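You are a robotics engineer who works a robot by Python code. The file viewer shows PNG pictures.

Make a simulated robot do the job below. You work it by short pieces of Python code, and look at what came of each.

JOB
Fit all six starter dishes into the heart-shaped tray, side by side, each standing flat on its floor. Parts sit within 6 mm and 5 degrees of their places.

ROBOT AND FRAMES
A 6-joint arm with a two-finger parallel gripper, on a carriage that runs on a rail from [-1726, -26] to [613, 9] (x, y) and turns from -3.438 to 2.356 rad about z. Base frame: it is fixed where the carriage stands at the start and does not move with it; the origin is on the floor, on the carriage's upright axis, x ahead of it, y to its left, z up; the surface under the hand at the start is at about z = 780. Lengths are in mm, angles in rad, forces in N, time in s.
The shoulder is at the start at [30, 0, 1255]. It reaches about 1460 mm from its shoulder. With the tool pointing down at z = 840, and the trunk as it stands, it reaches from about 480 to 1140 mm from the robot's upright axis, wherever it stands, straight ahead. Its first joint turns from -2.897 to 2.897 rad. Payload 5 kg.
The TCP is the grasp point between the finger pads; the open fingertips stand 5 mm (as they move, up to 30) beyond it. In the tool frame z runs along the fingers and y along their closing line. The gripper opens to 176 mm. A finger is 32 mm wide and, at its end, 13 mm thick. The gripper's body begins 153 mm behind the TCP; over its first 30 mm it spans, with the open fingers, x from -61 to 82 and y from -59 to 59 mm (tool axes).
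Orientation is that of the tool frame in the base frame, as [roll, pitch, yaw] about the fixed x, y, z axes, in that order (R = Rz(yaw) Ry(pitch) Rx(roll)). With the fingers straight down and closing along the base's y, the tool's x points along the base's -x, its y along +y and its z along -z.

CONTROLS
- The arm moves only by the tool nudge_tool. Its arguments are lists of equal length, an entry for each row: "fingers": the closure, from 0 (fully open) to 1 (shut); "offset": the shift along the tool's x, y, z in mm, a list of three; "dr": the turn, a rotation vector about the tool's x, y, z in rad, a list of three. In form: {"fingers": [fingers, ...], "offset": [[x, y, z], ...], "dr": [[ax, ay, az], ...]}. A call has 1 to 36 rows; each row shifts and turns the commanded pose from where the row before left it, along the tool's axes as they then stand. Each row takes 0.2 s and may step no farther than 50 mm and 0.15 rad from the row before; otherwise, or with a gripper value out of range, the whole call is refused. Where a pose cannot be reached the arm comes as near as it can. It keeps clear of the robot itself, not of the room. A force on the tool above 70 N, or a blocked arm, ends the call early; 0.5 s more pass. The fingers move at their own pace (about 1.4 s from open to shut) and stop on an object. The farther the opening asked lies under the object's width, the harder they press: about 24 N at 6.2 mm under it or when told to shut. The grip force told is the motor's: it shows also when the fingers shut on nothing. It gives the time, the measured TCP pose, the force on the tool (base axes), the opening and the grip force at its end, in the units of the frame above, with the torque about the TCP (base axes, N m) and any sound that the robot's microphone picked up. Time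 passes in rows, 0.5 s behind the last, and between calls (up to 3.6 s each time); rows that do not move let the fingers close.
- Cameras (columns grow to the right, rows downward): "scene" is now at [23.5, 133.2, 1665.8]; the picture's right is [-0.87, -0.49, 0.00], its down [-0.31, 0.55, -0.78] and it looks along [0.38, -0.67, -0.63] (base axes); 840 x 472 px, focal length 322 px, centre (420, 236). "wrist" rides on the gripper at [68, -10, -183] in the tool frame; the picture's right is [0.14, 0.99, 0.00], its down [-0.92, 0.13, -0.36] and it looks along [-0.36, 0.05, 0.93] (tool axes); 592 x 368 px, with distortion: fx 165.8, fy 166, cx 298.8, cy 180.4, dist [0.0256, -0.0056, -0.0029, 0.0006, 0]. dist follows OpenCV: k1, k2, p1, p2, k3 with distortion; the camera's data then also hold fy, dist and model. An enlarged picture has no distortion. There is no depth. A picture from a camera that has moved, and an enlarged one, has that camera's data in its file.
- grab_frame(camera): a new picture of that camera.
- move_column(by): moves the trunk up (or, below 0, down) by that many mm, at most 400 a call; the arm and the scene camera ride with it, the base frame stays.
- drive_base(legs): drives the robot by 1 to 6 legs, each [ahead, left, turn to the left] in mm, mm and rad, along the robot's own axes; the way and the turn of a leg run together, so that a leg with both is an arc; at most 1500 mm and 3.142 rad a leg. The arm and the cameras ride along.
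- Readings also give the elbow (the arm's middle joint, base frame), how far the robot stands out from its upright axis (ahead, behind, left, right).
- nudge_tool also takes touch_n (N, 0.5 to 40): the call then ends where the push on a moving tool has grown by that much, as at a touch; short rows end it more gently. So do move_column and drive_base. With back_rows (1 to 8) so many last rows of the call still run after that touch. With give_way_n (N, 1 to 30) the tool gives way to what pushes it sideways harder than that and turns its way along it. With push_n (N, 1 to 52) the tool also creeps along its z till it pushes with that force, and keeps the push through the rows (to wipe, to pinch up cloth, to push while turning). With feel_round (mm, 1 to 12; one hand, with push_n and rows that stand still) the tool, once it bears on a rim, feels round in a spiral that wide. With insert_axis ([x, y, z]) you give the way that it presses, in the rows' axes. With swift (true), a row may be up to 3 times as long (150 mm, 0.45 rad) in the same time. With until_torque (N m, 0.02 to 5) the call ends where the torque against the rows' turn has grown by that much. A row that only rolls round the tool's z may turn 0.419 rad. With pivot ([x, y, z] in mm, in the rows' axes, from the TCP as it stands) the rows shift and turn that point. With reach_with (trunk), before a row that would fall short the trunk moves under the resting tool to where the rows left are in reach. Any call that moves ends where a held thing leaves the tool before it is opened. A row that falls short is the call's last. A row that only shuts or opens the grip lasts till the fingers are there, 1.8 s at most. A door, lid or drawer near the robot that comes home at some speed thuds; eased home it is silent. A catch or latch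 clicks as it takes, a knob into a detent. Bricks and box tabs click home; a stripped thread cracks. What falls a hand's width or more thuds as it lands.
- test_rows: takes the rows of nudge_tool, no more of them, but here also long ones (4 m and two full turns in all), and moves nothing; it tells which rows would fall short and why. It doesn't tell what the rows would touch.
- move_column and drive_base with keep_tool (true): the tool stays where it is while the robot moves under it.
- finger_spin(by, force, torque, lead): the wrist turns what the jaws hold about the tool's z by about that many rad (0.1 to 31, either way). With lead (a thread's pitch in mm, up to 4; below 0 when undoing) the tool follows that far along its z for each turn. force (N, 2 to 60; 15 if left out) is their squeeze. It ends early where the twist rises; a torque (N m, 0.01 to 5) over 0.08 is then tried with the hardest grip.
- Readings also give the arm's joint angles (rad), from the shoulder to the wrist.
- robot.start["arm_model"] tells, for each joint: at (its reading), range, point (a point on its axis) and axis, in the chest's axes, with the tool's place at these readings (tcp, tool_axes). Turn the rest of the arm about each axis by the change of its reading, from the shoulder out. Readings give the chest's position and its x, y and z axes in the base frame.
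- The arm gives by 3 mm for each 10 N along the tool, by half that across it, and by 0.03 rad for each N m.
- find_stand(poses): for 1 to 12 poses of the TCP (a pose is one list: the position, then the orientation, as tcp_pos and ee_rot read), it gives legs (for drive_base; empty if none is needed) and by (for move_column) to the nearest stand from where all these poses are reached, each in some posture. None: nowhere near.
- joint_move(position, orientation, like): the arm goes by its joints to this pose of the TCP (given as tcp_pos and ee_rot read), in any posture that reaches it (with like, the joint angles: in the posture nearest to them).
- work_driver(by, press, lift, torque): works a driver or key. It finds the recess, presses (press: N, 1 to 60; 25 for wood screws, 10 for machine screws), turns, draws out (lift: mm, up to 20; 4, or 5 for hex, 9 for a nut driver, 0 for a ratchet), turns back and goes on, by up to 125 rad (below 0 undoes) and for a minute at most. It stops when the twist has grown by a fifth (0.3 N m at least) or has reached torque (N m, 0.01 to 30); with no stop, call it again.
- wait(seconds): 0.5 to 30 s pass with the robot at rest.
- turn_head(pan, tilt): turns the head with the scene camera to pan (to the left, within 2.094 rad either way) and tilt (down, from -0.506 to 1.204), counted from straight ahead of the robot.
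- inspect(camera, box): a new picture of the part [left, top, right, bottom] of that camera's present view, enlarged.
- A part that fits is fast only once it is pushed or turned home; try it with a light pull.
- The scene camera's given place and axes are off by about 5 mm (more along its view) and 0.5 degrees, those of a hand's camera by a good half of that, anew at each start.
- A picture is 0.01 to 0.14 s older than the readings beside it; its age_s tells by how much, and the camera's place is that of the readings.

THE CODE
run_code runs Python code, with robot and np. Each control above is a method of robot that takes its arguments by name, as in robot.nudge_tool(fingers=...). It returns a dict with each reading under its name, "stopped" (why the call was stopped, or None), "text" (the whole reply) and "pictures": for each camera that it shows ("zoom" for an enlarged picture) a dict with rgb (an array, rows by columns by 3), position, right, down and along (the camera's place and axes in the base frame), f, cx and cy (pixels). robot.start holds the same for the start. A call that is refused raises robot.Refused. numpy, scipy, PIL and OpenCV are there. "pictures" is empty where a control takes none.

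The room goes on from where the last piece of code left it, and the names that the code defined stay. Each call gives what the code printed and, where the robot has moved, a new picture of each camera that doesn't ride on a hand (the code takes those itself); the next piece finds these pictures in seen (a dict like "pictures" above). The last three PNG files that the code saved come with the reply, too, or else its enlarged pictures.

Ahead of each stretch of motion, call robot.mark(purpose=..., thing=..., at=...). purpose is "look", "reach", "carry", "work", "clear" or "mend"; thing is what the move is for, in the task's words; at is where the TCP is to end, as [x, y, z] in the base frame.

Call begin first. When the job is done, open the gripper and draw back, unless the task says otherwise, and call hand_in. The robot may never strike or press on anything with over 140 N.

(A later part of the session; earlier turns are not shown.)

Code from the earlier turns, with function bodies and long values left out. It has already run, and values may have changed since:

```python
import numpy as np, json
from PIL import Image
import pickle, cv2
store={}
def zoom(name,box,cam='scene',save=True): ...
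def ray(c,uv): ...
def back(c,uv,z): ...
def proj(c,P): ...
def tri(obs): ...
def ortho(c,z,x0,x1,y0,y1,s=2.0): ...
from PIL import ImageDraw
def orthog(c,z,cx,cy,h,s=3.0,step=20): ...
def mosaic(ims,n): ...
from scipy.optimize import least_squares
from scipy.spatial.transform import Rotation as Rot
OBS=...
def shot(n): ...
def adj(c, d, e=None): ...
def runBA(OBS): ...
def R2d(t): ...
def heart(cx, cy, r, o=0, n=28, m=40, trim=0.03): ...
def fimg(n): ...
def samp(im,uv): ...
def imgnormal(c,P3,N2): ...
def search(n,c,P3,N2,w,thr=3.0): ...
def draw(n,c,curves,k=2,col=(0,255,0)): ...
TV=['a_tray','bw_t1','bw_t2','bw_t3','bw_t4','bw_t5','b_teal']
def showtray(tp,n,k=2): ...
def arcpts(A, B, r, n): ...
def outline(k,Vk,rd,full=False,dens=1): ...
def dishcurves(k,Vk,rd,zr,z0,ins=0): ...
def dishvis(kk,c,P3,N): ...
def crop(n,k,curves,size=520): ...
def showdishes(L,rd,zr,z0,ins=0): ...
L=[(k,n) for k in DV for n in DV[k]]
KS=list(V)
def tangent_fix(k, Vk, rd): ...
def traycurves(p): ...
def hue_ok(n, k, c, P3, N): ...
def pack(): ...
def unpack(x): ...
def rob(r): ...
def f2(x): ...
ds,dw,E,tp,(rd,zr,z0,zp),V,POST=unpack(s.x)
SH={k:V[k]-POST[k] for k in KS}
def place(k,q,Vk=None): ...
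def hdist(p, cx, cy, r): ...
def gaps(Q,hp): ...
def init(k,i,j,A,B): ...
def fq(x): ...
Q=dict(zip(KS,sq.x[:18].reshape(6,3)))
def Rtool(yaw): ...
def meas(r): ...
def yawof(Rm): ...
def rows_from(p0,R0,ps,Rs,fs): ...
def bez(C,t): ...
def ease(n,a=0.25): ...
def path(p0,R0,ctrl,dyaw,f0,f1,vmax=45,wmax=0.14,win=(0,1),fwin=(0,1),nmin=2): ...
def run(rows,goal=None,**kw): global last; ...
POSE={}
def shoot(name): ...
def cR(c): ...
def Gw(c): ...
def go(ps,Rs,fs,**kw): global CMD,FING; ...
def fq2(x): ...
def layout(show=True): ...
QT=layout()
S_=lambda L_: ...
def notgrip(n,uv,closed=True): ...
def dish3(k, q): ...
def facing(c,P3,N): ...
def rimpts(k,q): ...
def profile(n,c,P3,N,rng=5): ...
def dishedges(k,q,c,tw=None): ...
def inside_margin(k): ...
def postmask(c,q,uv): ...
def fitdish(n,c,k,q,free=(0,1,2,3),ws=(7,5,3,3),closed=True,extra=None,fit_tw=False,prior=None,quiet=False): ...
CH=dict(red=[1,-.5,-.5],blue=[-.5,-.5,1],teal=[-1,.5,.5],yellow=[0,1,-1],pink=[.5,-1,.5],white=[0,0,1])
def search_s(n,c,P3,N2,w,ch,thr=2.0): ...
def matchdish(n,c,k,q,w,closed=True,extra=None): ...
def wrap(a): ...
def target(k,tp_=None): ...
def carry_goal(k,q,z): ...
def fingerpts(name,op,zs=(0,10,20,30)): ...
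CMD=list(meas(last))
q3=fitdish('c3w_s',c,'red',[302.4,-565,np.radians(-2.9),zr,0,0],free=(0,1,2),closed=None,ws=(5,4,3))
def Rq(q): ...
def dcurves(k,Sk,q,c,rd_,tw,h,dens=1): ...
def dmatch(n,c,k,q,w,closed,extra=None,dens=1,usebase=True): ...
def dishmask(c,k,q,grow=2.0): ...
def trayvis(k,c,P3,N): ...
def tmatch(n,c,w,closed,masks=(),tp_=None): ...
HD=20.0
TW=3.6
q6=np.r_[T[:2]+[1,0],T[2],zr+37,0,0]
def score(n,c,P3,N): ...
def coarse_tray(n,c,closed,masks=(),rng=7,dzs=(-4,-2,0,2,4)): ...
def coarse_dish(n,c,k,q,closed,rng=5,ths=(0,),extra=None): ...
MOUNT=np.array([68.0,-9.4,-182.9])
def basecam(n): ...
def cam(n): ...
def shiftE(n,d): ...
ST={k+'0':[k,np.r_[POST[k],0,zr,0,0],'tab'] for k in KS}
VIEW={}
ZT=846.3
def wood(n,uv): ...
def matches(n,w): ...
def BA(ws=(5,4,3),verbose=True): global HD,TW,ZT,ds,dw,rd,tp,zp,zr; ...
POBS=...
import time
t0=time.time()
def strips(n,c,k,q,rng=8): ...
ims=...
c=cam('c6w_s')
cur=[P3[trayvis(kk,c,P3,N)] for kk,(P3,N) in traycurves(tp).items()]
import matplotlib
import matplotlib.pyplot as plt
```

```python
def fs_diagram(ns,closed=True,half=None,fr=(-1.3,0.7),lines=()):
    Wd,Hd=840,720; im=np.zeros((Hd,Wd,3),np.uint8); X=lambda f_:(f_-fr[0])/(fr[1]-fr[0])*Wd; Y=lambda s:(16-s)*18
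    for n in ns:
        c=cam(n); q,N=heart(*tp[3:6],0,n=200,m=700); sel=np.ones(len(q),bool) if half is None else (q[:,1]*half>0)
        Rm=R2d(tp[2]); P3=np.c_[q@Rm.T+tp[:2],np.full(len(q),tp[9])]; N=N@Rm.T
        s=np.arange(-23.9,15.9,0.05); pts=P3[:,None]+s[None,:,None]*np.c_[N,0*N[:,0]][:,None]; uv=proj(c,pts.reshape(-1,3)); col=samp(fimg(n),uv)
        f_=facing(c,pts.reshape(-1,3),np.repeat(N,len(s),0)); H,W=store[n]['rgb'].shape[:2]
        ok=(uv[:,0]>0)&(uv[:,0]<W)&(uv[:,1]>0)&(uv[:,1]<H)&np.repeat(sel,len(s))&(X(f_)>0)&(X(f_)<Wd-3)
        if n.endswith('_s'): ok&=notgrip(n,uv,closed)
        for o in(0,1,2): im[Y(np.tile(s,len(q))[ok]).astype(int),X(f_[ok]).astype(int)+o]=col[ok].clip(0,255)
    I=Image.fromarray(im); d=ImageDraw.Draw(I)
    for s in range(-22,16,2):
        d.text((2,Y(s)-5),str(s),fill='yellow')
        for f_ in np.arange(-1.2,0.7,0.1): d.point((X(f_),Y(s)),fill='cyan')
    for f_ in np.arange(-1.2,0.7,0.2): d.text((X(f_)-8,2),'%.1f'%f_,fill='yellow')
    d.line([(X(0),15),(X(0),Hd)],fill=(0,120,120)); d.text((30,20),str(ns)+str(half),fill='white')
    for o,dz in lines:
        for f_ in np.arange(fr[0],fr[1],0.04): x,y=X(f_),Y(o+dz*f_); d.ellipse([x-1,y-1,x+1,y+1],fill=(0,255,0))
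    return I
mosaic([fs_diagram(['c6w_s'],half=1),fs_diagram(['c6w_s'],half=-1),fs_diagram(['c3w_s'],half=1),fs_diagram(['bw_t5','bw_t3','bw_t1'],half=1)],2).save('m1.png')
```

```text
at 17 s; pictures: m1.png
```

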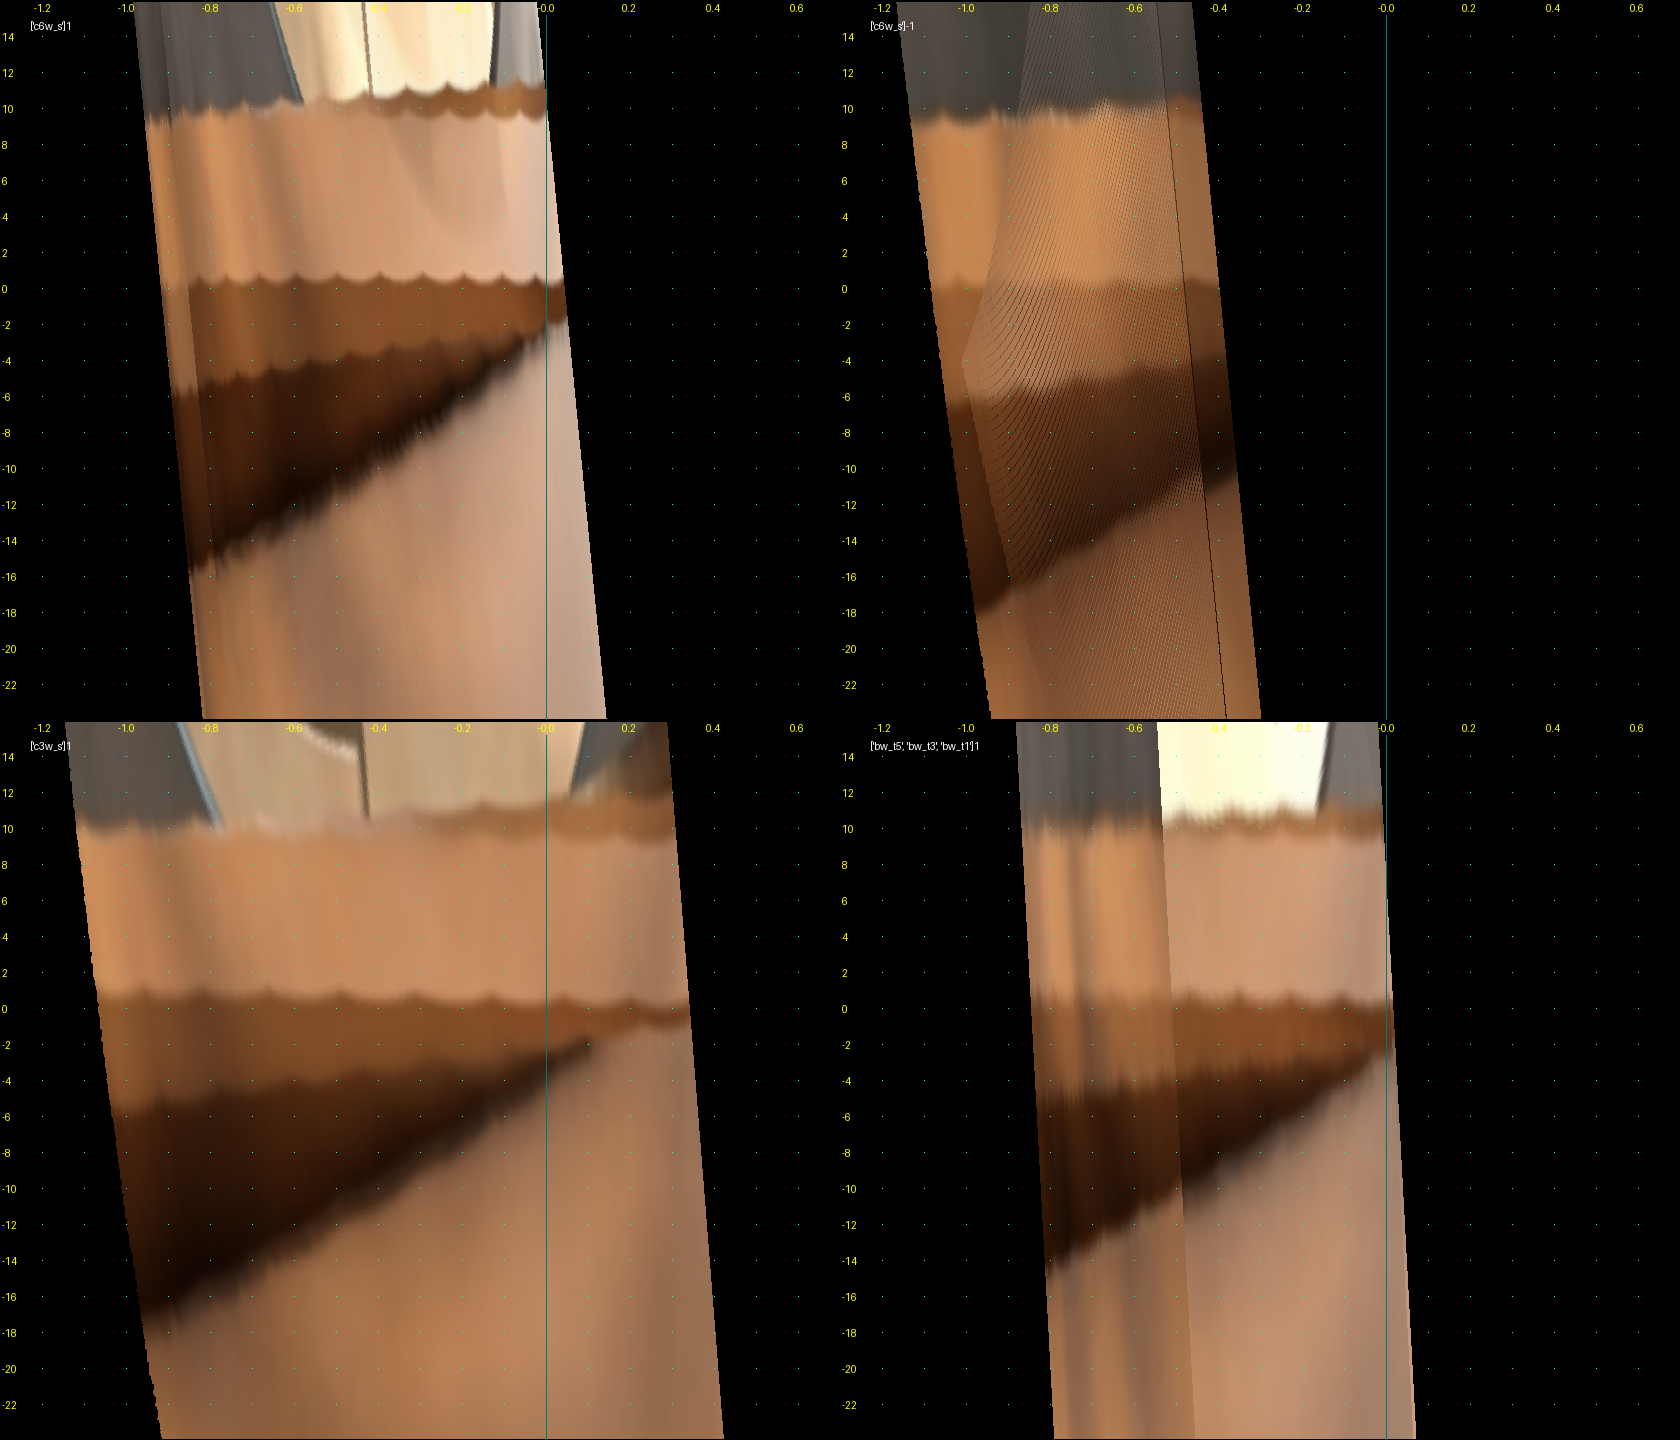

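```python
al=np.arctan2(tp[4],tp[3])+np.arcsin(tp[5]/np.hypot(tp[3],tp[4])); sh=2.1/np.sin(al)
tp=tp.copy(); tp[:2]+=R2d(tp[2])@[sh,0]; tp[3]-=sh; tp[5]-=2.1; tp[6]+=2.1; tp[7]=tp[9]-16.2; tp[8]=tp[9]-4; tp[10]=2.5; tp[11]=2
def trayvis(k,c,P3,N):
    f=facing(c,P3,N); wr=c['position'][2]<1550
    return {'floor':f<-0.55,'cham':(f<-0.25)|((f>0.0)&(f<0.25)&wr),'itop':((f<0.25)&wr)|((f>0.8)&wr),'otop':(f<-1.1),'sh':((f>-0.6)&(f<-0.02))|(f>0.3)}[k]
TW=4.0; RHO=1.2
ST['red2'][1][0]-=1.5
for s_ in('red4','red6'): q=ST[s_][1]; q[:2]+=0.5*R2d(q[2])@[-1,-0.15]
ST['red0'][1][0]-=0.5
ST['white0'][1]=coarse_dish('c3w_s',cam('c3w_s'),'white',ST['white0'][1],True,rng=2)
BA(ws=(3,3,2.5))
def relayout():
    global Q,QT
    def fq(x):
        Q_=dict(zip(KS,x[:18].reshape(6,3))); gw,gd=gaps(Q_,tp[3:6])
        return np.concatenate([(v-x[18])*0.7 for v in gw.values()]+[v-x[19] for v in gd.values()]+[[(x[18]-x[19])*0.3]])
    sq=least_squares(fq,np.r_[np.ravel([Q[k] for k in KS]),2,2]); Q=dict(zip(KS,sq.x[:18].reshape(6,3))); print('\ngaps',sq.x[18:]); gw,gd=gaps(Q,tp[3:6])
    print({k:v.round(1).tolist() for k,v in {**gw,**gd}.items()})
relayout()
ims=[strips(n,cam(n),*ST[s_][:2]) for n,s_ in(('c1w_s','red0'),('c2w_s','red2'),('c3w_s','red1'),('c4w_s','red4'),('c6w_s','red6'),('c3w_s','white0'))]
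mosaic(ims,1).save('m1.png')
```

```text
ds [-2.8074  1.2117  4.515   0.0012 -0.0023  0.0016] 
dw [ 3.765   2.0297 -0.0206  0.0031  0.0046  0.0012] [0.7657 1.1219 2.2822 0.001  0.0011 0.0019] 
tp [ 450.177 -605.582    0.049  196.437   65.152   92.64    13.515  857.361  869.581  873.721    2.371    2.392] 
 sd [0.74 0.7  0.   0.46 0.17 0.22 0.1  2.46 2.46 2.46 0.09 0.24] 
g [ 90.4625   3.2364  21.5962 844.8512  49.4302] [0.4906 0.1346 0.2516 2.4653 0.3559]
a [-0.2  0.7 -0.8] [ 0.   0.9 -0.5] | aw [-0.5  0.4 -0.1] [ 0.4 -0.6  0. ] | b [-0.1 -0.1  0.1] [ 0.  -0.2 -0.2] | bw [0.9 0.3 0.3] [0.  0.6 0.1] | c1 [ 0.  -0.   0.2] [ 0.  -0.1  0.3] | c1w [-0.3 -0.2  0.1] [0.2 0.6 0.1] | c2w [ 0.   0.1 -0.2] [-0.3 -0.1 -0. ] | c3w [-0.6 -0.4 -0.6] [ 0.8 -0.7 -0.4] | c4w [ 0.  -0.1  0.4] [0.1 0.1 0. ] | c6w [0.3 0.5 0. ] [-0.7  0.2  0.3] | 
c1w_s tray [('sh', 44, -0.0, 0.2)]
c1w_s red0 [('out', 59, 0.1, 0.1), ('inn', 31, 0.0, 0.2)]
c1w_s white0 [('out', 26, -0.1, 0.2), ('inn', 32, 0.1, 0.3), ('base', 40, 0.6, 1.0)]
c3w_s tray [('floor', 10, 1.1, 1.1), ('cham', 27, -0.2, 0.5), ('itop', 31, -0.3, 0.5), ('sh', 14, 0.1, 0.2)]
c3w_s red1 [('out', 57, 0.0, 0.0)]
c3w_s white0 [('out', 22, -0.0, 0.2), ('inn', 62, 0.1, 0.1), ('base', 18, -1.1, 1.1)]
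c6w_s tray [('floor', 38, -0.0, 0.2), ('cham', 94, -0.0, 0.3), ('itop', 100, 0.1, 0.3), ('sh', 31, -0.2, 0.4)]
c6w_s red6 [('out', 42, 0.0, 0.1), ('inn', 42, -0.0, 0.1)]
c4w_s red4 [('out', 42, 0.0, 0.0), ('inn', 45, 0.0, 0.2)]
c2w_s red2 [('out', 43, 0.0, 0.0), ('inn', 43, 0.3, 0.3), ('base', 44, -0.9, 0.9)]
red0 [ 291.9 -562.6] 0.0 866.4 [0. 0.] | blue0 [ 827.  -928.8] 0.0 866.4 [0. 0.] | teal0 [ 902.4 -550.3] -0.0 866.4 [0. 0.] | white0 [ 507.4 -913.5] 0.0 866.4 [0. 0.] | pink0 [ 231.7 -904.6] -0.0 866.4 [0. 0.] | yellow0 [1022.6 -790.3] -0.0 866.4 [0. 0.] | red1 [ 303.2 -563.5] -2.65 866.4 [0. 0.] | red6 [ 536.5 -577.3] -51.02 901.2 [0.05 0.05] | red4 [ 305.2 -563. ] -2.51 866.4 [0. 0.] | red2 [ 292.6 -562.9] -0.01 866.4 [0. 0.] | 
gaps [1.7477 2.1179]
{('red', 1): [1.6, 1.5, 1.4, 1.3, 1.2], ('red', 2): [1.8, 1.8, 1.8, 1.8, 1.7], ('blue', 1): [2.4, 2.3, 2.1, 2.0, 1.8], ('teal', 0): [2.2, 1.6, 1.3, 1.1, 1.3], ('white', 0): [2.2, 2.2, 2.3, 2.3, 2.3], ('white', 1): [2.2, 2.1, 2.0, 1.8, 1.7], ('pink', 3): [1.5, 1.5, 1.5, 1.5, 1.7], ('yellow', 2): [1.0, 1.1, 1.2, 1.3, 1.4], ('yellow', 3): [1.4, 1.7, 2.0, 2.3, 2.7], ('red', 'yellow'): [2.5, 1.9], ('red', 'blue'): [1.2, 2.1], ('red', 'pink'): [1.5, 2.1], ('red', 'white'): [1.9, 2.5], ('pink', 'white'): [2.8, 2.7], ('pink', 'blue'): [1.9, 3.5], ('pink', 'teal'): [2.1, 2.5], ('yellow', 'blue'): [2.7, 0.6], ('blue', 'teal'): [2.0, 1.5]}
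at 17 s; pictures: m1.png
```

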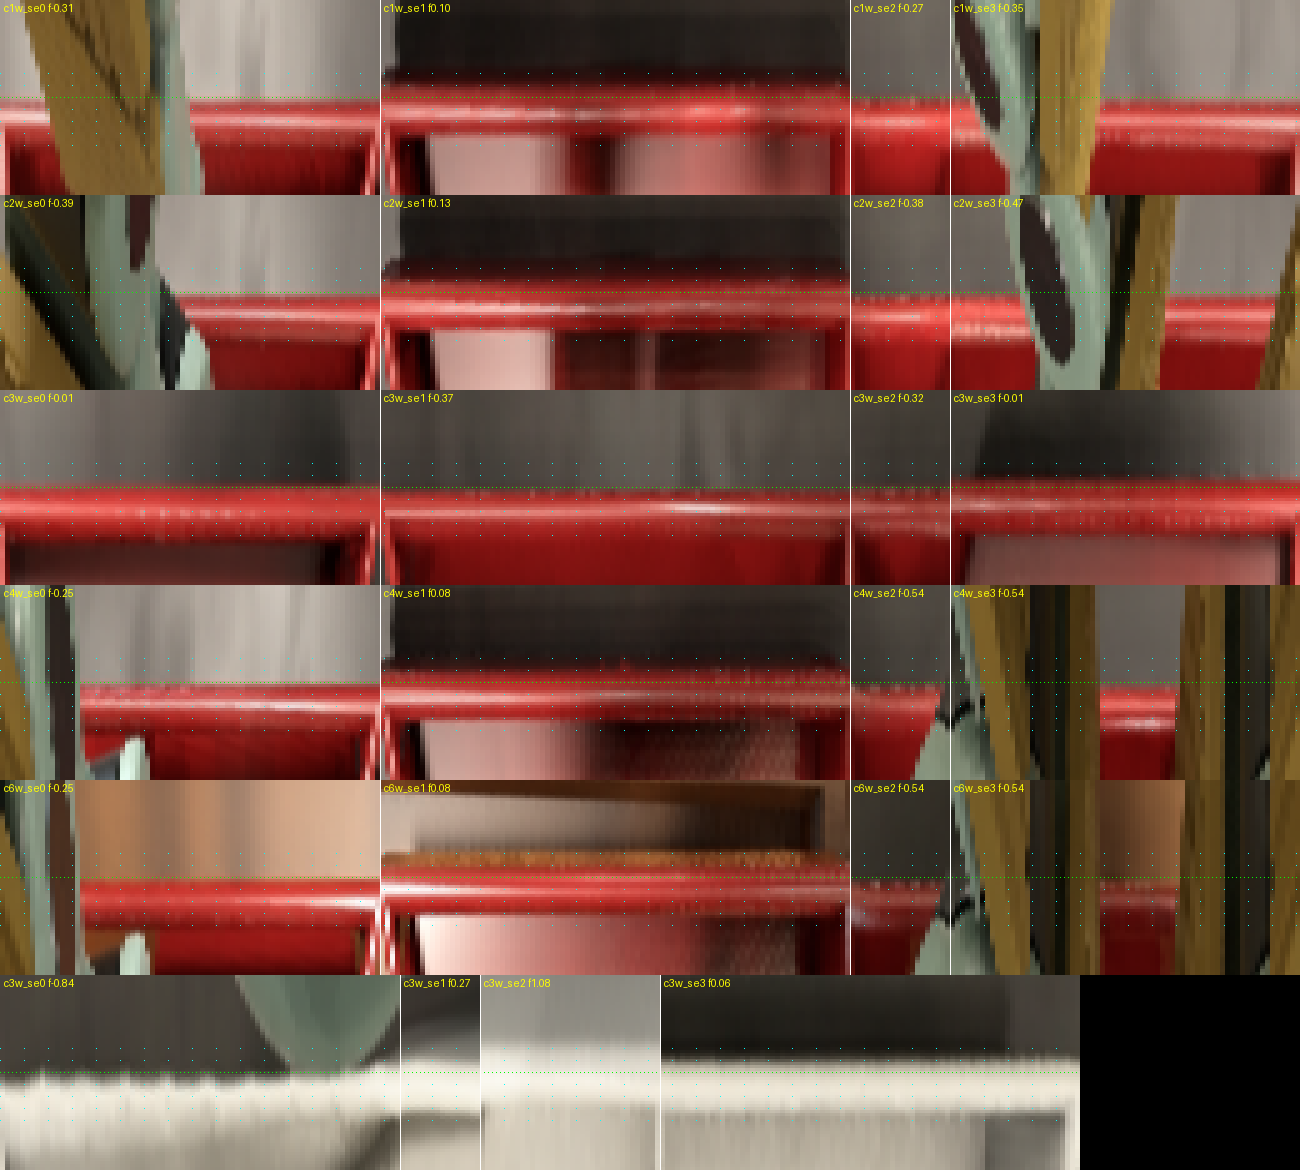

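```python
import inspect as _i
def dcurves(k,Sk,q,c,rd_,tw,h,dens=1,rho=None):
    rho=RHO if rho is None else rho
    p,N,ids=outline(k,Sk,rd_,dens=dens); Rm=Rq(q); o=np.array([q[0],q[1],q[3]])
    P3=np.c_[p,np.zeros(len(p))]@Rm.T+o; N3=np.c_[N,np.zeros(len(N))]@Rm.T; Nw=N3[:,:2]; f_=facing(c,P3,Nw); e=rho*(1+abs(f_)-np.sqrt(1+f_*f_))
    return dict(out=P3-N3*np.where(f_<0,e,-f_*h*0.8)[:,None],inn=P3-N3*(tw-np.where(f_>0,e,f_*h*0.7))[:,None],base=P3-Rm[:,2]*h),Nw,f_,ids
def dmatch(n,c,k,q,w,closed,extra=None,dens=1,usebase=True):
    C,N,f_,ids=dcurves(k,SH[k],q,c,rd,TW,HD,dens); out=[]
    p,N0,_=outline(k,SH[k],rd,dens=dens); pf=outline(k,SH[k],rd,True,6)[0]
    im_=np.linalg.norm((p-N0*TW)[:,None]-pf[None],axis=2).min(1)>TW-0.2
    for kk in C:
        X=C[kk]; uv=proj(c,X)
        if kk=='inn': u,nr,ok=search(n,c,X,N,w,thr=3); ok&=(f_>-0.02)&im_
        else: u,nr,ok=search_s(n,c,X,N,w,CH[k]); ok&=(f_<0.02) if kk=='out' else (f_>0.2)&usebase
        ok&=postmask(c,q,uv)
        if n.endswith('_s'): ok&=notgrip(n,uv,closed)&(uv[:,1]<1215)&(uv[:,0]>15)&(uv[:,1]>15)&(uv[:,0]<1745)
        else: ok&=hue_ok(n,k,c,X+[0,0,5 if kk=='base' else 0]+np.c_[N,0*f_]*(3 if kk=='inn' else 0),N)
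        if extra is not None: ok&=extra(uv)
        if ok.sum()>2: out.append((kk,ok,u[ok],nr[ok]))
    return out
def BA(ws=(5,4,3),verbose=True,only=None):
    global ds,dw,tp,rd,TW,HD,ZT,zr,zp,RHO
    from itertools import groupby
    for w in ws:
        M=[m for n in VIEW for m in matches(n,w if n.endswith('_s') else min(w,2.5))]
        shots=sorted({shot(n) for n in VIEW}|{shot(n) for n in OBS}); idx={}; x0=[]
        def add(name,v): idx[name]=np.arange(len(x0),len(x0)+len(v)); x0.extend(v)
        add('ds',ds);add('dw',dw);add('tp',tp);add('g',[rd,TW,HD,ZT,zp-ZT,RHO])
        for s_ in shots: add('E'+s_,E.get(s_,np.zeros(6)))
        for k in KS: add('S'+k,SH[k].ravel())
        for s_,(k,q,zt) in ST.items(): add('q'+s_,q)
        trs=sorted({v.get('tray_ep',0) for v in VIEW.values()}-{0})
        for t_ in trs: add('T%d'%t_,TSH[t_])
        x0=np.array(x0)
        def getq(x,s_):
            q=x[idx['q'+s_]].copy(); zt=ST[s_][2]; g=x[idx['g']]
            if zt: q[3]=(g[3] if zt=='tab' else x[idx['tp']][7])+g[2]; q[4:]=0
            return q
        def getc(x,n): return adj(BC[n],x[idx['dw' if shot(n).endswith('w') else 'ds']],x[idx['E'+shot(n)]])
        BC={n:basecam(n) for n in set(VIEW)|set(OBS)|set(POBS)}
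        blocks=[]
        for (n,s_),ms in groupby(M,key=lambda m:m[:2]):
            ep=VIEW[n].get('tray_ep',0)
            ms=list(ms); dep=['dw' if shot(n).endswith('w') else 'ds','E'+shot(n)]+(['tp']+(['T%d'%ep] if ep else []) if s_=='tray' else ['g','q'+s_,'S'+ST[s_][0]]+(['tp'] if ST[s_][2]=='in' else []))
            def fb(x,n=n,s_=s_,ms=ms,raw=False,ep=ep):
                c=getc(x,n); g=x[idx['g']]
                if s_=='tray':
                    t=x[idx['tp']].copy()
                    if ep: t[:3]+=x[idx['T%d'%ep]]
                    C={a:b[0] for a,b in traycurves(t).items()}
                else: k=ST[s_][0]; C=dcurves(k,x[idx['S'+k]].reshape(-1,2),getq(x,s_),c,*g[:3],rho=g[5])[0]
                r=[((proj(c,C[kk][ok])-u)*nr).sum(1) for _,_,kk,ok,u,nr in ms]
                if raw: return r
                return np.concatenate([rob(a/(2.5 if m[2]=='base' else 0.8))*min(1,np.sqrt((14 if n.endswith('_s') else 4)/len(a))) for a,m in zip(r,ms)])
            blocks.append((fb,dep,n,s_,ms))
        for n,v in list(OBS.items())+list(POBS.items()):
            for k in KS:
                kp=k[0].upper()+'p'; s_=v.get('state',{}).get(k,k+'0')
                if kp in v:
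                    blocks.append((lambda x,n=n,s_=s_,uv=v[kp]:(proj(getc(x,n),[getq(x,s_)[[0,1,3]]+[0,0,x[idx['g']][4]-x[idx['g']][2]]])[0]-uv)/1.2,['dw' if shot(n).endswith('w') else 'ds','E'+shot(n),'g','q'+s_]))
        blocks.append((lambda x:np.r_[x[idx['ds']]/[4,4,7,.007,.007,.007],x[idx['dw']]/[2.5,2.5,3.5,.004,.004,.004],(x[idx['g']][1]-4.1)/0.15],['ds','dw','g']))
        for s_ in shots: blocks.append((lambda x,s_=s_:x[idx['E'+s_]]/np.array([.7,.7,.7,.0012,.0012,.0012])/(2 if s_ in('a','aw') else 1),['E'+s_]))
        for t_ in trs: blocks.append((lambda x,t_=t_:x[idx['T%d'%t_]]/[5,5,.03],['T%d'%t_]))
        for k in KS: blocks.append((lambda x,k=k:np.r_[tangent_fix(k,x[idx['S'+k]].reshape(-1,2),x[idx['g']][0]),(x[idx['S'+k]]-SH[k].ravel())/5,x[idx['q'+k+'0']][2]/1e-4],['S'+k,'g','q'+k+'0']))
        for s_ in ST: blocks.append((lambda x,s_=s_:np.r_[x[idx['q'+s_]][4:]/.005,(x[idx['q'+s_]][:4]-ST[s_][1][:4])/[10,10,.1,5]],['q'+s_]))
        F=lambda x:np.concatenate([b[0](x) for b in blocks])
        def J(x):
            Js=[]
            for b in blocks:
                r0=b[0](x); Jb=np.zeros((len(r0),len(x)))
                for j in np.concatenate([idx[d] for d in b[1]]):
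                    xx=x.copy(); xx[j]+=1e-5; Jb[:,j]=(b[0](xx)-r0)/1e-5
                Js.append(Jb)
            return np.vstack(Js)
        x=x0.copy()
        for it in range(3):
            Jm=J(x); r=F(x); sc=np.linalg.norm(Jm,axis=0)+1e-9; Hm=(Jm/sc).T@(Jm/sc)+1e-9*np.eye(len(x)); st=-np.linalg.solve(Hm,(Jm/sc).T@r)/sc
            for al_ in(1,.5,.25,.1):
                if (F(x+al_*st)**2).sum()<(r**2).sum(): x=x+al_*st; break
        ds,dw,tp=x[idx['ds']],x[idx['dw']],x[idx['tp']]; rd,TW,HD,ZT,hp,RHO=x[idx['g']]; zr=ZT+HD; zp=ZT+hp
        for s_ in shots: E[s_]=x[idx['E'+s_]]
        for t_ in trs: TSH[t_]=x[idx['T%d'%t_]]
        for k in KS: SH[k]=x[idx['S'+k]].reshape(-1,2)
        for s_ in ST: ST[s_][1]=getq(x,s_)
    sd=np.sqrt(np.diag(np.linalg.inv(Hm)))/sc
    print('dw',dw,'\ntp',tp.round(3),'\ng',x[idx['g']],sd[idx['g']],TSH)
    if verbose:
        for s_ in shots:
            if only is None or s_ in only: print(s_,E[s_][:3].round(1),(E[s_][3:]*1000).round(1),end=' | ')
        print()
        for b in blocks:
            if len(b)>2 and b[2].endswith('_s') and (only is None or shot(b[2]) in only): print(b[2],b[3],[(m[2],len(r),float(np.median(r).round(1)),float(np.median(abs(r)).round(1))) for m,r in zip(b[4],b[0](x,raw=True))])
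    for s_ in ST:
        if only is None or any(s_ in VIEW[o+'_s']['st'] for o in only): q=ST[s_][1]; print(s_,q[:2].round(1),np.degrees(q[2]).round(2),q[3].round(1),np.degrees(q[4:]).round(2),end=' | ')
TSH={}
TW=4.1; RHO=2.0
for k in KS: SH[k]=SH[k]*(1+0.5/55)
t0=time.time(); BA(ws=(3.5,3,2.5)); print(time.time()-t0); relayout()
ims=[strips(n,cam(n),*ST[s_][:2]) for n,s_ in(('c1w_s','red0'),('c2w_s','red2'),('c3w_s','red1'),('c4w_s','red4'),('c6w_s','red6'),('c3w_s','white0'))]
mosaic(ims,1).save('m1.png')
```

```text
dw [ 3.6123  2.2314 -0.0223  0.0037  0.0042  0.0007] 
tp [ 449.955 -605.793    0.05   196.28    65.127   92.531   13.515  857.731  869.974  874.091    2.366    2.394] 
g [ 90.4944   4.0504  23.0997 845.5512  49.0072   5.2823] [0.4806 0.0869 0.5829 2.473  0.3874 0.9267] {}
a [-0.2  0.5 -1. ] [ 0.2  0.6 -0.2] | aw [-0.6  0.4 -0.1] [ 0.1 -0.7  0.5] | b [-0.1 -0.   0.1] [ 0.  -0.1 -0.2] | bw [0.9 0.2 0.2] [-0.1  1.1  0.1] | c1 [ 0.1 -0.   0.2] [-0.  -0.1  0.3] | c1w [-0.3 -0.3  0.3] [0.1 0.2 0.3] | c2w [ 0.   0.  -0.1] [-0.  -0.1 -0.1] | c3w [-0.5 -0.2 -0.9] [ 1.2 -0.9 -0.7] | c4w [ 0.  -0.2  0.6] [0.1 0.1 0. ] | c6w [ 0.3  0.5 -0.1] [-1.1  0.2  0.2] | 
c1w_s tray [('sh', 43, -0.0, 0.3)]
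c1w_s red0 [('out', 61, 0.0, 0.1), ('inn', 30, 0.0, 0.2)]
c1w_s white0 [('out', 25, 0.0, 0.3), ('inn', 32, 0.0, 0.2), ('base', 40, 0.9, 1.3)]
c3w_s tray [('floor', 10, 1.1, 1.1), ('cham', 26, -0.2, 0.5), ('itop', 31, -0.2, 0.3), ('sh', 14, 0.1, 0.3)]
c3w_s red1 [('out', 130, 0.0, 0.2), ('inn', 69, 0.2, 0.5)]
c3w_s white0 [('out', 24, -0.0, 0.2), ('inn', 61, 0.0, 0.2), ('base', 18, -1.1, 1.1)]
c6w_s tray [('floor', 38, 0.0, 0.2), ('cham', 94, 0.0, 0.3), ('itop', 100, 0.2, 0.3), ('sh', 31, -0.2, 0.5)]
c6w_s red6 [('out', 42, -0.0, 0.0), ('inn', 42, -0.0, 0.0)]
c4w_s red4 [('out', 42, -0.0, 0.0), ('inn', 43, 0.0, 0.2)]
c2w_s red2 [('out', 42, -0.0, 0.0), ('inn', 43, 0.0, 0.2)]
red0 [ 291.9 -562.9] 0.0 868.7 [0. 0.] | blue0 [ 826.6 -928.6] -0.0 868.7 [0. 0.] | teal0 [ 901.7 -550.3] -0.0 868.7 [0. 0.] | white0 [ 507.4 -913.6] -0.0 868.7 [0. 0.] | pink0 [ 231.7 -904.9] 0.0 868.7 [0. 0.] | yellow0 [1021.9 -790.2] 0.0 868.7 [0. 0.] | red1 [ 302.9 -563.9] -2.72 868.7 [0. 0.] | red6 [ 536.1 -577.3] -51.03 903.9 [0.04 0.04] | red4 [ 305.  -563.2] -2.53 868.7 [0. 0.] | red2 [ 292.6 -563.1] -0.03 868.7 [0. 0.] | 22.737324476242065

gaps [1.3004 1.1473]
{('red', 1): [1.0, 1.0, 0.9, 0.8, 0.8], ('red', 2): [1.4, 1.4, 1.4, 1.4, 1.4], ('blue', 1): [1.9, 1.8, 1.7, 1.6, 1.4], ('teal', 0): [1.8, 1.1, 0.7, 0.6, 0.9], ('white', 0): [1.8, 1.8, 1.7, 1.8, 1.9], ('white', 1): [1.8, 1.8, 1.6, 1.4, 1.2], ('pink', 3): [0.8, 0.9, 1.0, 1.2, 1.5], ('yellow', 2): [0.4, 0.6, 0.7, 0.8, 1.0], ('yellow', 3): [1.1, 1.3, 1.6, 1.8, 2.2], ('red', 'yellow'): [1.5, 0.8], ('red', 'blue'): [0.1, 1.2], ('red', 'pink'): [0.3, 1.4], ('red', 'white'): [1.0, 1.4], ('pink', 'white'): [1.8, 1.8], ('pink', 'blue'): [1.0, 2.7], ('pink', 'teal'): [1.0, 1.7], ('yellow', 'blue'): [1.8, -0.5], ('blue', 'teal'): [1.0, 0.5]}
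at 17 s; pictures: m1.png
```

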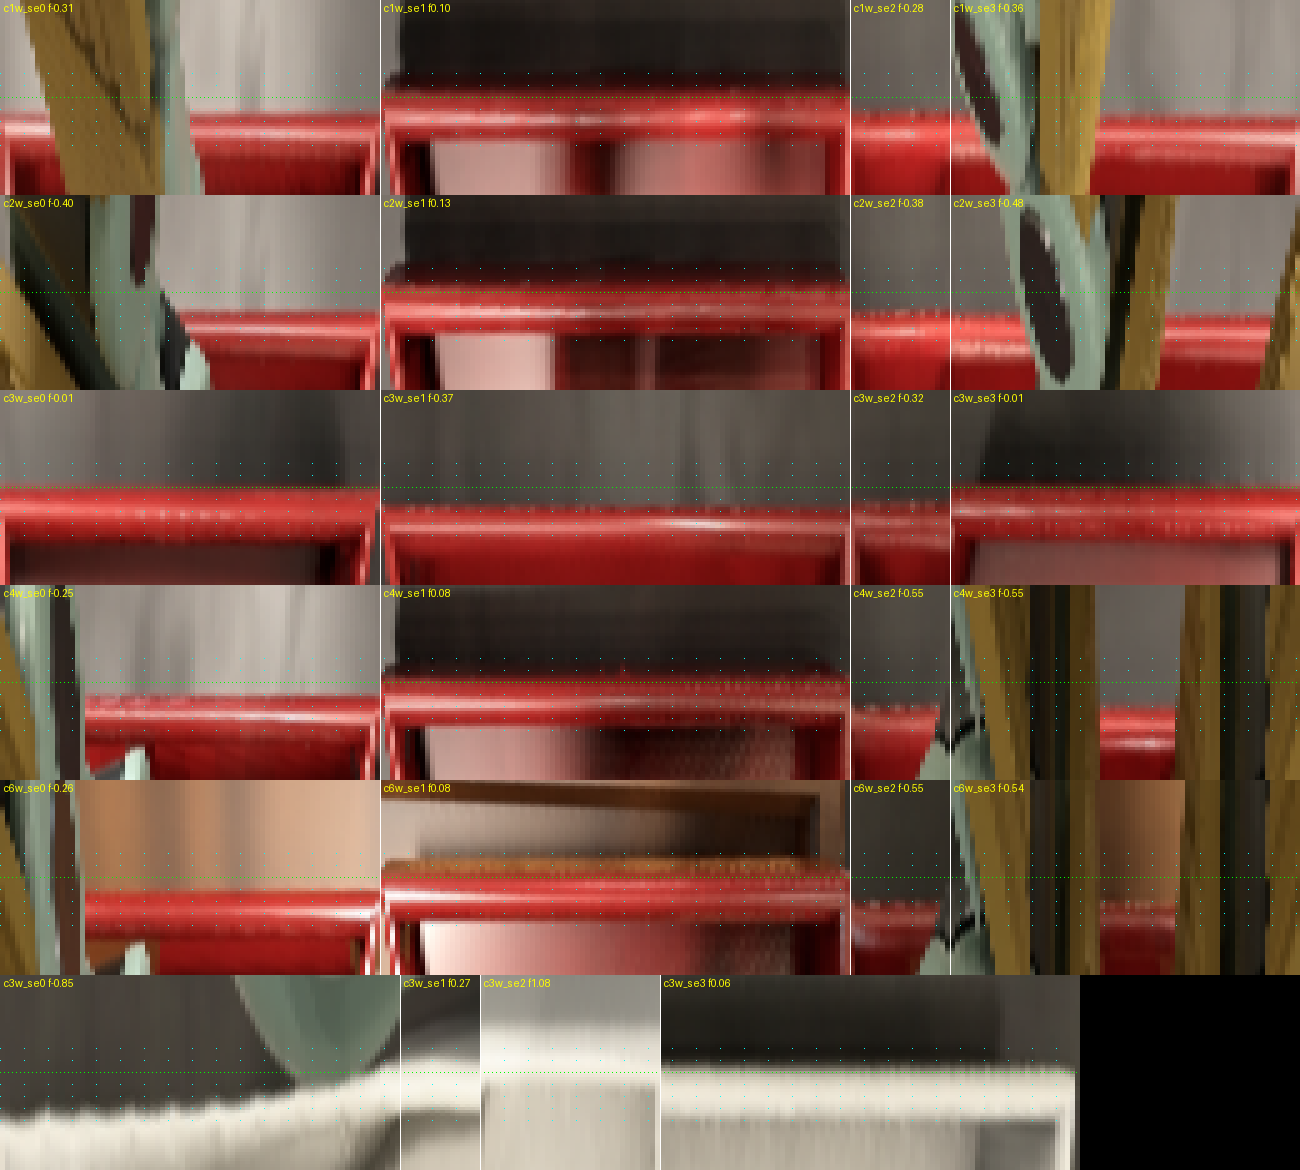

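```python
def dcurves(k,Sk,q,c,rd_,tw,h,dens=1,rho=None):
    rho=RHO if rho is None else rho
    p,N,ids=outline(k,Sk,rd_,dens=dens); Rm=Rq(q); o=np.array([q[0],q[1],q[3]])
    P3=np.c_[p,np.zeros(len(p))]@Rm.T+o; N3=np.c_[N,np.zeros(len(N))]@Rm.T; Nw=N3[:,:2]; f_=facing(c,P3,Nw)
    e=np.minimum(4*abs(f_),rho); ei=0.5*(1+abs(f_)-np.sqrt(1+f_*f_))
    return dict(out=P3-N3*np.where(f_<0,e,-f_*h*0.8)[:,None],inn=P3-N3*(tw-np.where(f_>0,ei,f_*h*0.7))[:,None],base=P3-Rm[:,2]*h),Nw,f_,ids
RHO=1.3; HD=21.3
for s_ in ST: ST[s_][1][3]-=1.8
BA(ws=(3.5,3,2.5)); relayout()
ims=[strips(n,cam(n),*ST[s_][:2]) for n,s_ in(('c1w_s','red0'),('c3w_s','red1'),('c6w_s','red6'),('c3w_s','white0'))]
mosaic(ims,1).save('m1.png')
```

```text
dw [3.5745 2.4169 0.169  0.0045 0.0044 0.0013] 
tp [ 450.02  -605.74     0.049  196.31    65.15    92.57    13.516  857.286  869.557  873.666    2.368    2.342] 
g [ 91.5025   4.061   19.5302 846.0761  48.0871   0.6837] [0.4724 0.0869 0.2524 2.4754 0.4079 0.1622] {}
a [-0.3  0.4 -0.7] [-0.1  0.7 -0.4] | aw [-0.6  0.3 -0.4] [ 0.1 -0.4  0.4] | b [-0.  -0.1  0.1] [ 0.  -0.2 -0.1] | bw [1.  0.2 0.2] [-0.3  0.7  0.1] | c1 [ 0.  -0.   0.1] [ 0.  -0.1  0.2] | c1w [-0.3 -0.2  0.3] [0.1 0.4 0.3] | c2w [ 0.   0.  -0.1] [-0.  -0.1 -0.1] | c3w [-0.6 -0.1 -0.9] [ 1.6 -0.6 -0.3] | c4w [ 0.  -0.2  0.6] [0.2 0.1 0. ] | c6w [ 0.3  0.4 -0. ] [-1.2  0.1 -0. ] | 
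c1w_s tray [('sh', 43, -0.0, 0.2)]
c1w_s red0 [('out', 59, 0.0, 0.1), ('inn', 31, 0.1, 0.2)]
c1w_s white0 [('out', 26, -0.2, 0.3), ('inn', 32, -0.0, 0.2), ('base', 40, 0.6, 0.6)]
c3w_s tray [('floor', 10, 1.1, 1.1), ('cham', 27, -0.2, 0.5), ('itop', 32, -0.3, 0.3), ('sh', 14, 0.1, 0.4)]
c3w_s red1 [('out', 130, 0.2, 0.3), ('inn', 69, 0.3, 0.5)]
c3w_s white0 [('out', 22, 0.0, 0.2), ('inn', 63, 0.0, 0.0), ('base', 18, 0.6, 0.6)]
c6w_s tray [('floor', 38, -0.1, 0.3), ('cham', 94, -0.0, 0.3), ('itop', 100, 0.2, 0.3), ('sh', 31, -0.2, 0.5)]
c6w_s red6 [('out', 42, 0.0, 0.0), ('inn', 44, -0.0, 0.0)]
c4w_s red4 [('out', 42, -0.0, 0.0), ('inn', 44, -0.0, 0.2)]
c2w_s red2 [('out', 43, -0.0, 0.0), ('inn', 43, -0.0, 0.2)]
red0 [ 292.  -562.8] 0.0 865.6 [0. 0.] | blue0 [ 826.5 -928.8] 0.0 865.6 [0. 0.] | teal0 [ 901.9 -550.6] -0.0 865.6 [0. 0.] | white0 [ 507.2 -913.6] 0.0 865.6 [0. 0.] | pink0 [ 231.5 -904.9] -0.0 865.6 [0. 0.] | yellow0 [1021.9 -790.5] -0.0 865.6 [0. 0.] | red1 [ 302.8 -563.9] -2.73 865.6 [0. 0.] | red6 [ 536.3 -577.4] -51.05 900.7 [0.05 0.05] | red4 [ 305.1 -563.1] -2.56 865.6 [0. 0.] | red2 [ 292.6 -563.1] -0.05 865.6 [0. 0.] | 
gaps [1.1121 0.7648]
{('red', 1): [1.0, 0.9, 0.8, 0.8, 0.7], ('red', 2): [1.3, 1.3, 1.3, 1.3, 1.3], ('blue', 1): [1.5, 1.5, 1.4, 1.4, 1.4], ('teal', 0): [1.3, 1.0, 0.7, 0.5, 0.4], ('white', 0): [1.5, 1.7, 1.8, 1.7, 1.5], ('white', 1): [1.4, 1.3, 1.3, 1.2, 1.1], ('pink', 3): [0.6, 0.7, 0.9, 1.1, 1.3], ('yellow', 2): [0.4, 0.4, 0.5, 0.6, 0.7], ('yellow', 3): [0.7, 1.1, 1.4, 1.7, 2.2], ('red', 'yellow'): [1.1, 0.6], ('red', 'blue'): [-0.2, 0.8], ('red', 'pink'): [0.1, 1.0], ('red', 'white'): [0.7, 1.1], ('pink', 'white'): [1.4, 1.3], ('pink', 'blue'): [0.6, 2.2], ('pink', 'teal'): [0.7, 1.1], ('yellow', 'blue'): [1.4, -0.8], ('blue', 'teal'):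 [0.6, 0.1]}
at 17 s; pictures: m1.png
```

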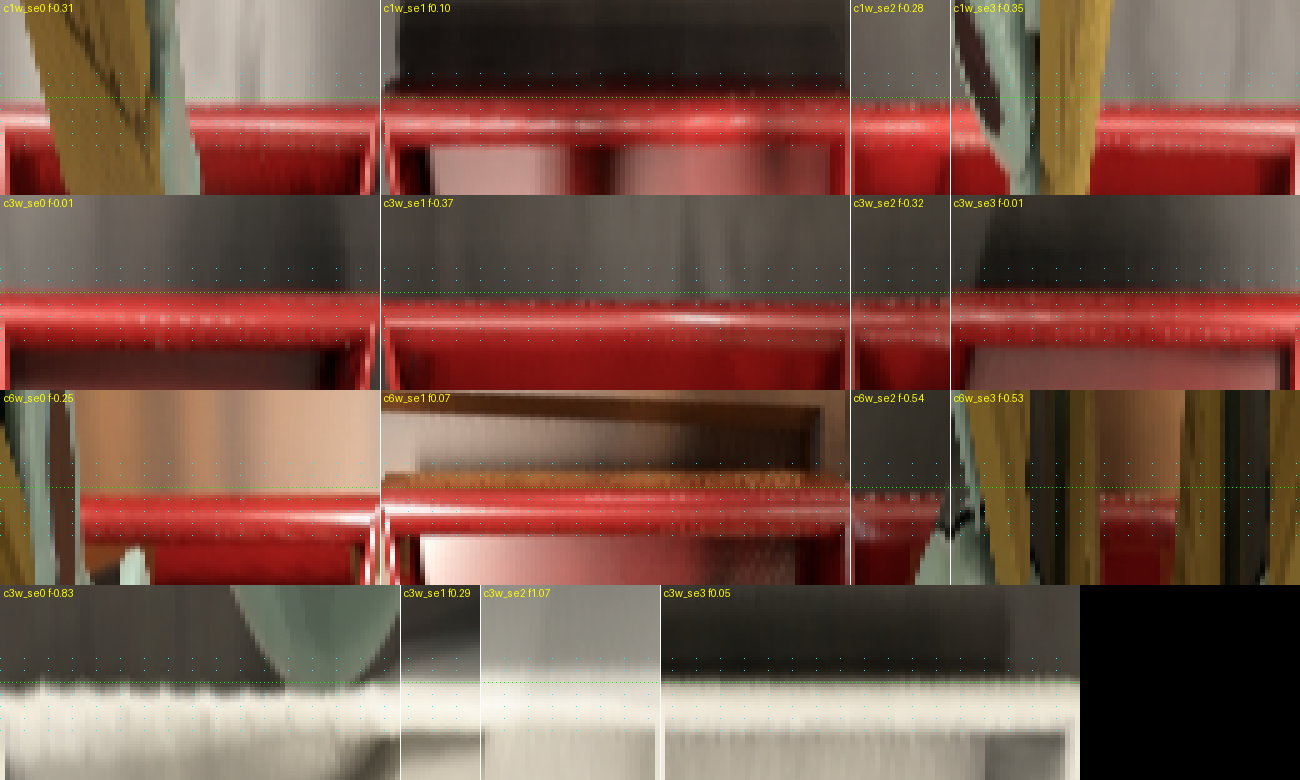

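```python
from scipy.optimize import minimize
PLACED={}
def toheart(q,t): return np.r_[R2d(-t[2])@(q[:2]-t[:2]),wrap(q[2]-t[2])]
def toworld(h,t): return np.r_[R2d(t[2])@h[:2]+t[:2],wrap(h[2]+t[2])]
def near(h,k): h=h.copy(); h[2]=Q[k][2]+wrap(h[2]-Q[k][2]); return h
def plan(g0=0.5,lastk='blue',show=True):
    free=[k for k in KS if k not in PLACED]
    def mk(x): Q_={k:near(PLACED[k],k) for k in PLACED}; Q_.update({k:Q[k]+x[3*i:3*i+3]*[1,1,.01] for i,k in enumerate(free)}); return Q_
    def con(x):
        gw,gd=gaps(mk(x),tp[3:6]); r=[]
        for key,v in {**gw,**gd}.items():
            ds_=[k for k in key if isinstance(k,str)]
            if all(k in PLACED for k in ds_): continue
            r.append(v-(x[-1] if lastk in ds_ else g0))
        return np.concatenate(r)
    def obj(x):
        gw,gd=gaps(mk(x),tp[3:6]); s=0
        for key,v in {**gw,**gd}.items():
            ds_=[k for k in key if isinstance(k,str)]
            if lastk in ds_: s+=np.exp(-v).mean()
            else: s+=0.004*(v**2).mean()
        return -x[-1]*0.3+s
    s=minimize(obj,np.zeros(3*len(free)+1),constraints=dict(type='ineq',fun=con),method='SLSQP',options=dict(maxiter=200))
    Q_=mk(s.x)
    if show: gw,gd=gaps(Q_,tp[3:6]); print('plan',s.success,s.x[-1].round(2),{k:v.round(1).tolist() for k,v in {**gw,**gd}.items()})
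    return Q_
def gapsof(k,h):
    Q_=dict(QT); Q_.update({a:near(b,a) for a,b in PLACED.items()}); Q_[k]=near(h,k); gw,gd=gaps(Q_,tp[3:6])
    return {key:v.round(1).tolist() for key,v in {**gw,**gd}.items() if k in key and all((a in PLACED or a==k) for a in key if isinstance(a,str))}
QT=plan()
def correction(k,q,t=None):
    t=tp if t is None else t; T=toworld(QT[k],t); return T[:2]-q[:2],wrap(T[2]-q[2]),t[7]+HD-q[3]
q=ST['red6'][1]; d,dy,dz=correction('red',q); print(d,np.degrees(dy),dz,gapsof('red',toheart(q,tp)))
off=R2d(tp[2])@[0.8,0]
def lower(d,dy,dz,n=7,**kw):
    a,R0=CMD; ps=[];Rs=[]
    for i in range(1,n+1):
        u=min(1,i/2); v=max(0,(i-1.4)/(n-1.4))
        ps.append(a+np.r_[d*u,dz*v]); Rs.append(Rot.from_rotvec([0,0,dy*u]).as_matrix()@R0)
    return go(ps,Rs,[1.0]*n,**kw)
robot.mark(purpose='carry',thing='red starter dish',at=(CMD[0]+np.r_[d+off,dz+2.5]).tolist())
lower(d+off,dy,dz+2.5,touch_n=4)
c=shoot('c7w'); Image.fromarray(c['rgb']).crop((400,250,1700,1280)).save('w.png')
```

```text
plan True 0.32 {('red', 1): [0.5, 0.5, 0.5, 0.5, 0.5], ('red', 2): [2.6, 2.6, 2.6, 2.6, 2.6], ('blue', 1): [1.5, 1.5, 1.4, 1.4, 1.4], ('teal', 0): [0.9, 0.6, 0.5, 0.5, 0.7], ('white', 0): [0.5, 0.5, 0.6, 0.8, 1.0], ('white', 1): [1.0, 1.0, 0.9, 0.9, 0.8], ('pink', 3): [1.3, 1.1, 0.9, 0.7, 0.5], ('yellow', 2): [0.5, 0.5, 0.5, 0.5, 0.5], ('yellow', 3): [0.6, 1.1, 1.6, 2.2, 2.8], ('red', 'yellow'): [0.7, 0.5], ('red', 'blue'): [0.3, 1.7], ('red', 'pink'): [0.5, 0.7], ('red', 'white'): [0.5, 0.5], ('pink', 'white'): [0.5, 1.2], ('pink', 'blue'): [1.1, 4.2], ('pink', 'teal'): [3.3, 4.3], ('yellow', 'blue'): [1.6, 0.3], ('blue', 'teal'): [0.6, 0.3]}
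[0.1076 5.3387] 0.4495922020030454 -23.921382561172095 {('red', 1): [4.7, 4.4, 4.0, 3.7, 1.9], ('red', 2): [-1.1, -1.2, -1.2, -1.3, -1.3]}
rows 7 stopped stopped in row 7: the force on the tool changed by as much as was asked; the commanded pose now lies on the row's line, as far along as the tool got tcp [ 534.4 -571.7  911.3] rot [-3.141, -0.005, 1.751] yaw 100.32 F [-0.1, -0.2, -1.9] T [0.0, 0.04, 0.05] open 17.6 grip 23.2 J [1.504, 0.742, 0.0, 2.264, -0.005, 0.14, -0.124] chest [473.9, 6.1, 1254.9] {}
  off goal [0.8 0.1 1.7]
time_s: 19.6
tcp_pos: [534.4, -571.7, 911.3]
ee_rot: [-3.141, -0.005, 1.751]
ft_force: [-0.1, -0.2, -1.9]
torque: [0.0, 0.04, 0.05]
opening: 17.6
gripper_force: 23.2
joint angles: [1.504, 0.742, 0.0, 2.264, -0.005, 0.14, -0.124]
elbow: [525.9, -463.7, 1704.8]
joints allow a turn about the tool's z of: [3.142, -2.967]
trunk travel left (down, up): [-223.0, 127.0]
robot x, y, heading: [471.9, 7.8, -0.015]
stands out: [374.0, 2433.0, 337.0, 642.0]
chest position: [473.9, 6.1, 1254.9]
chest axes: [[0.9999, -0.0139, 0.0], [0.0139, 0.9999, 0.0001], [0.0, -0.0001, 1.0]]
head pan, tilt: [-1.056, 0.684]
stopped in row 7: the force on the tool changed by as much as was asked; the commanded pose now lies on the row's line, as far along as the tool got
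at 20 s; pictures: scene, w.png
```

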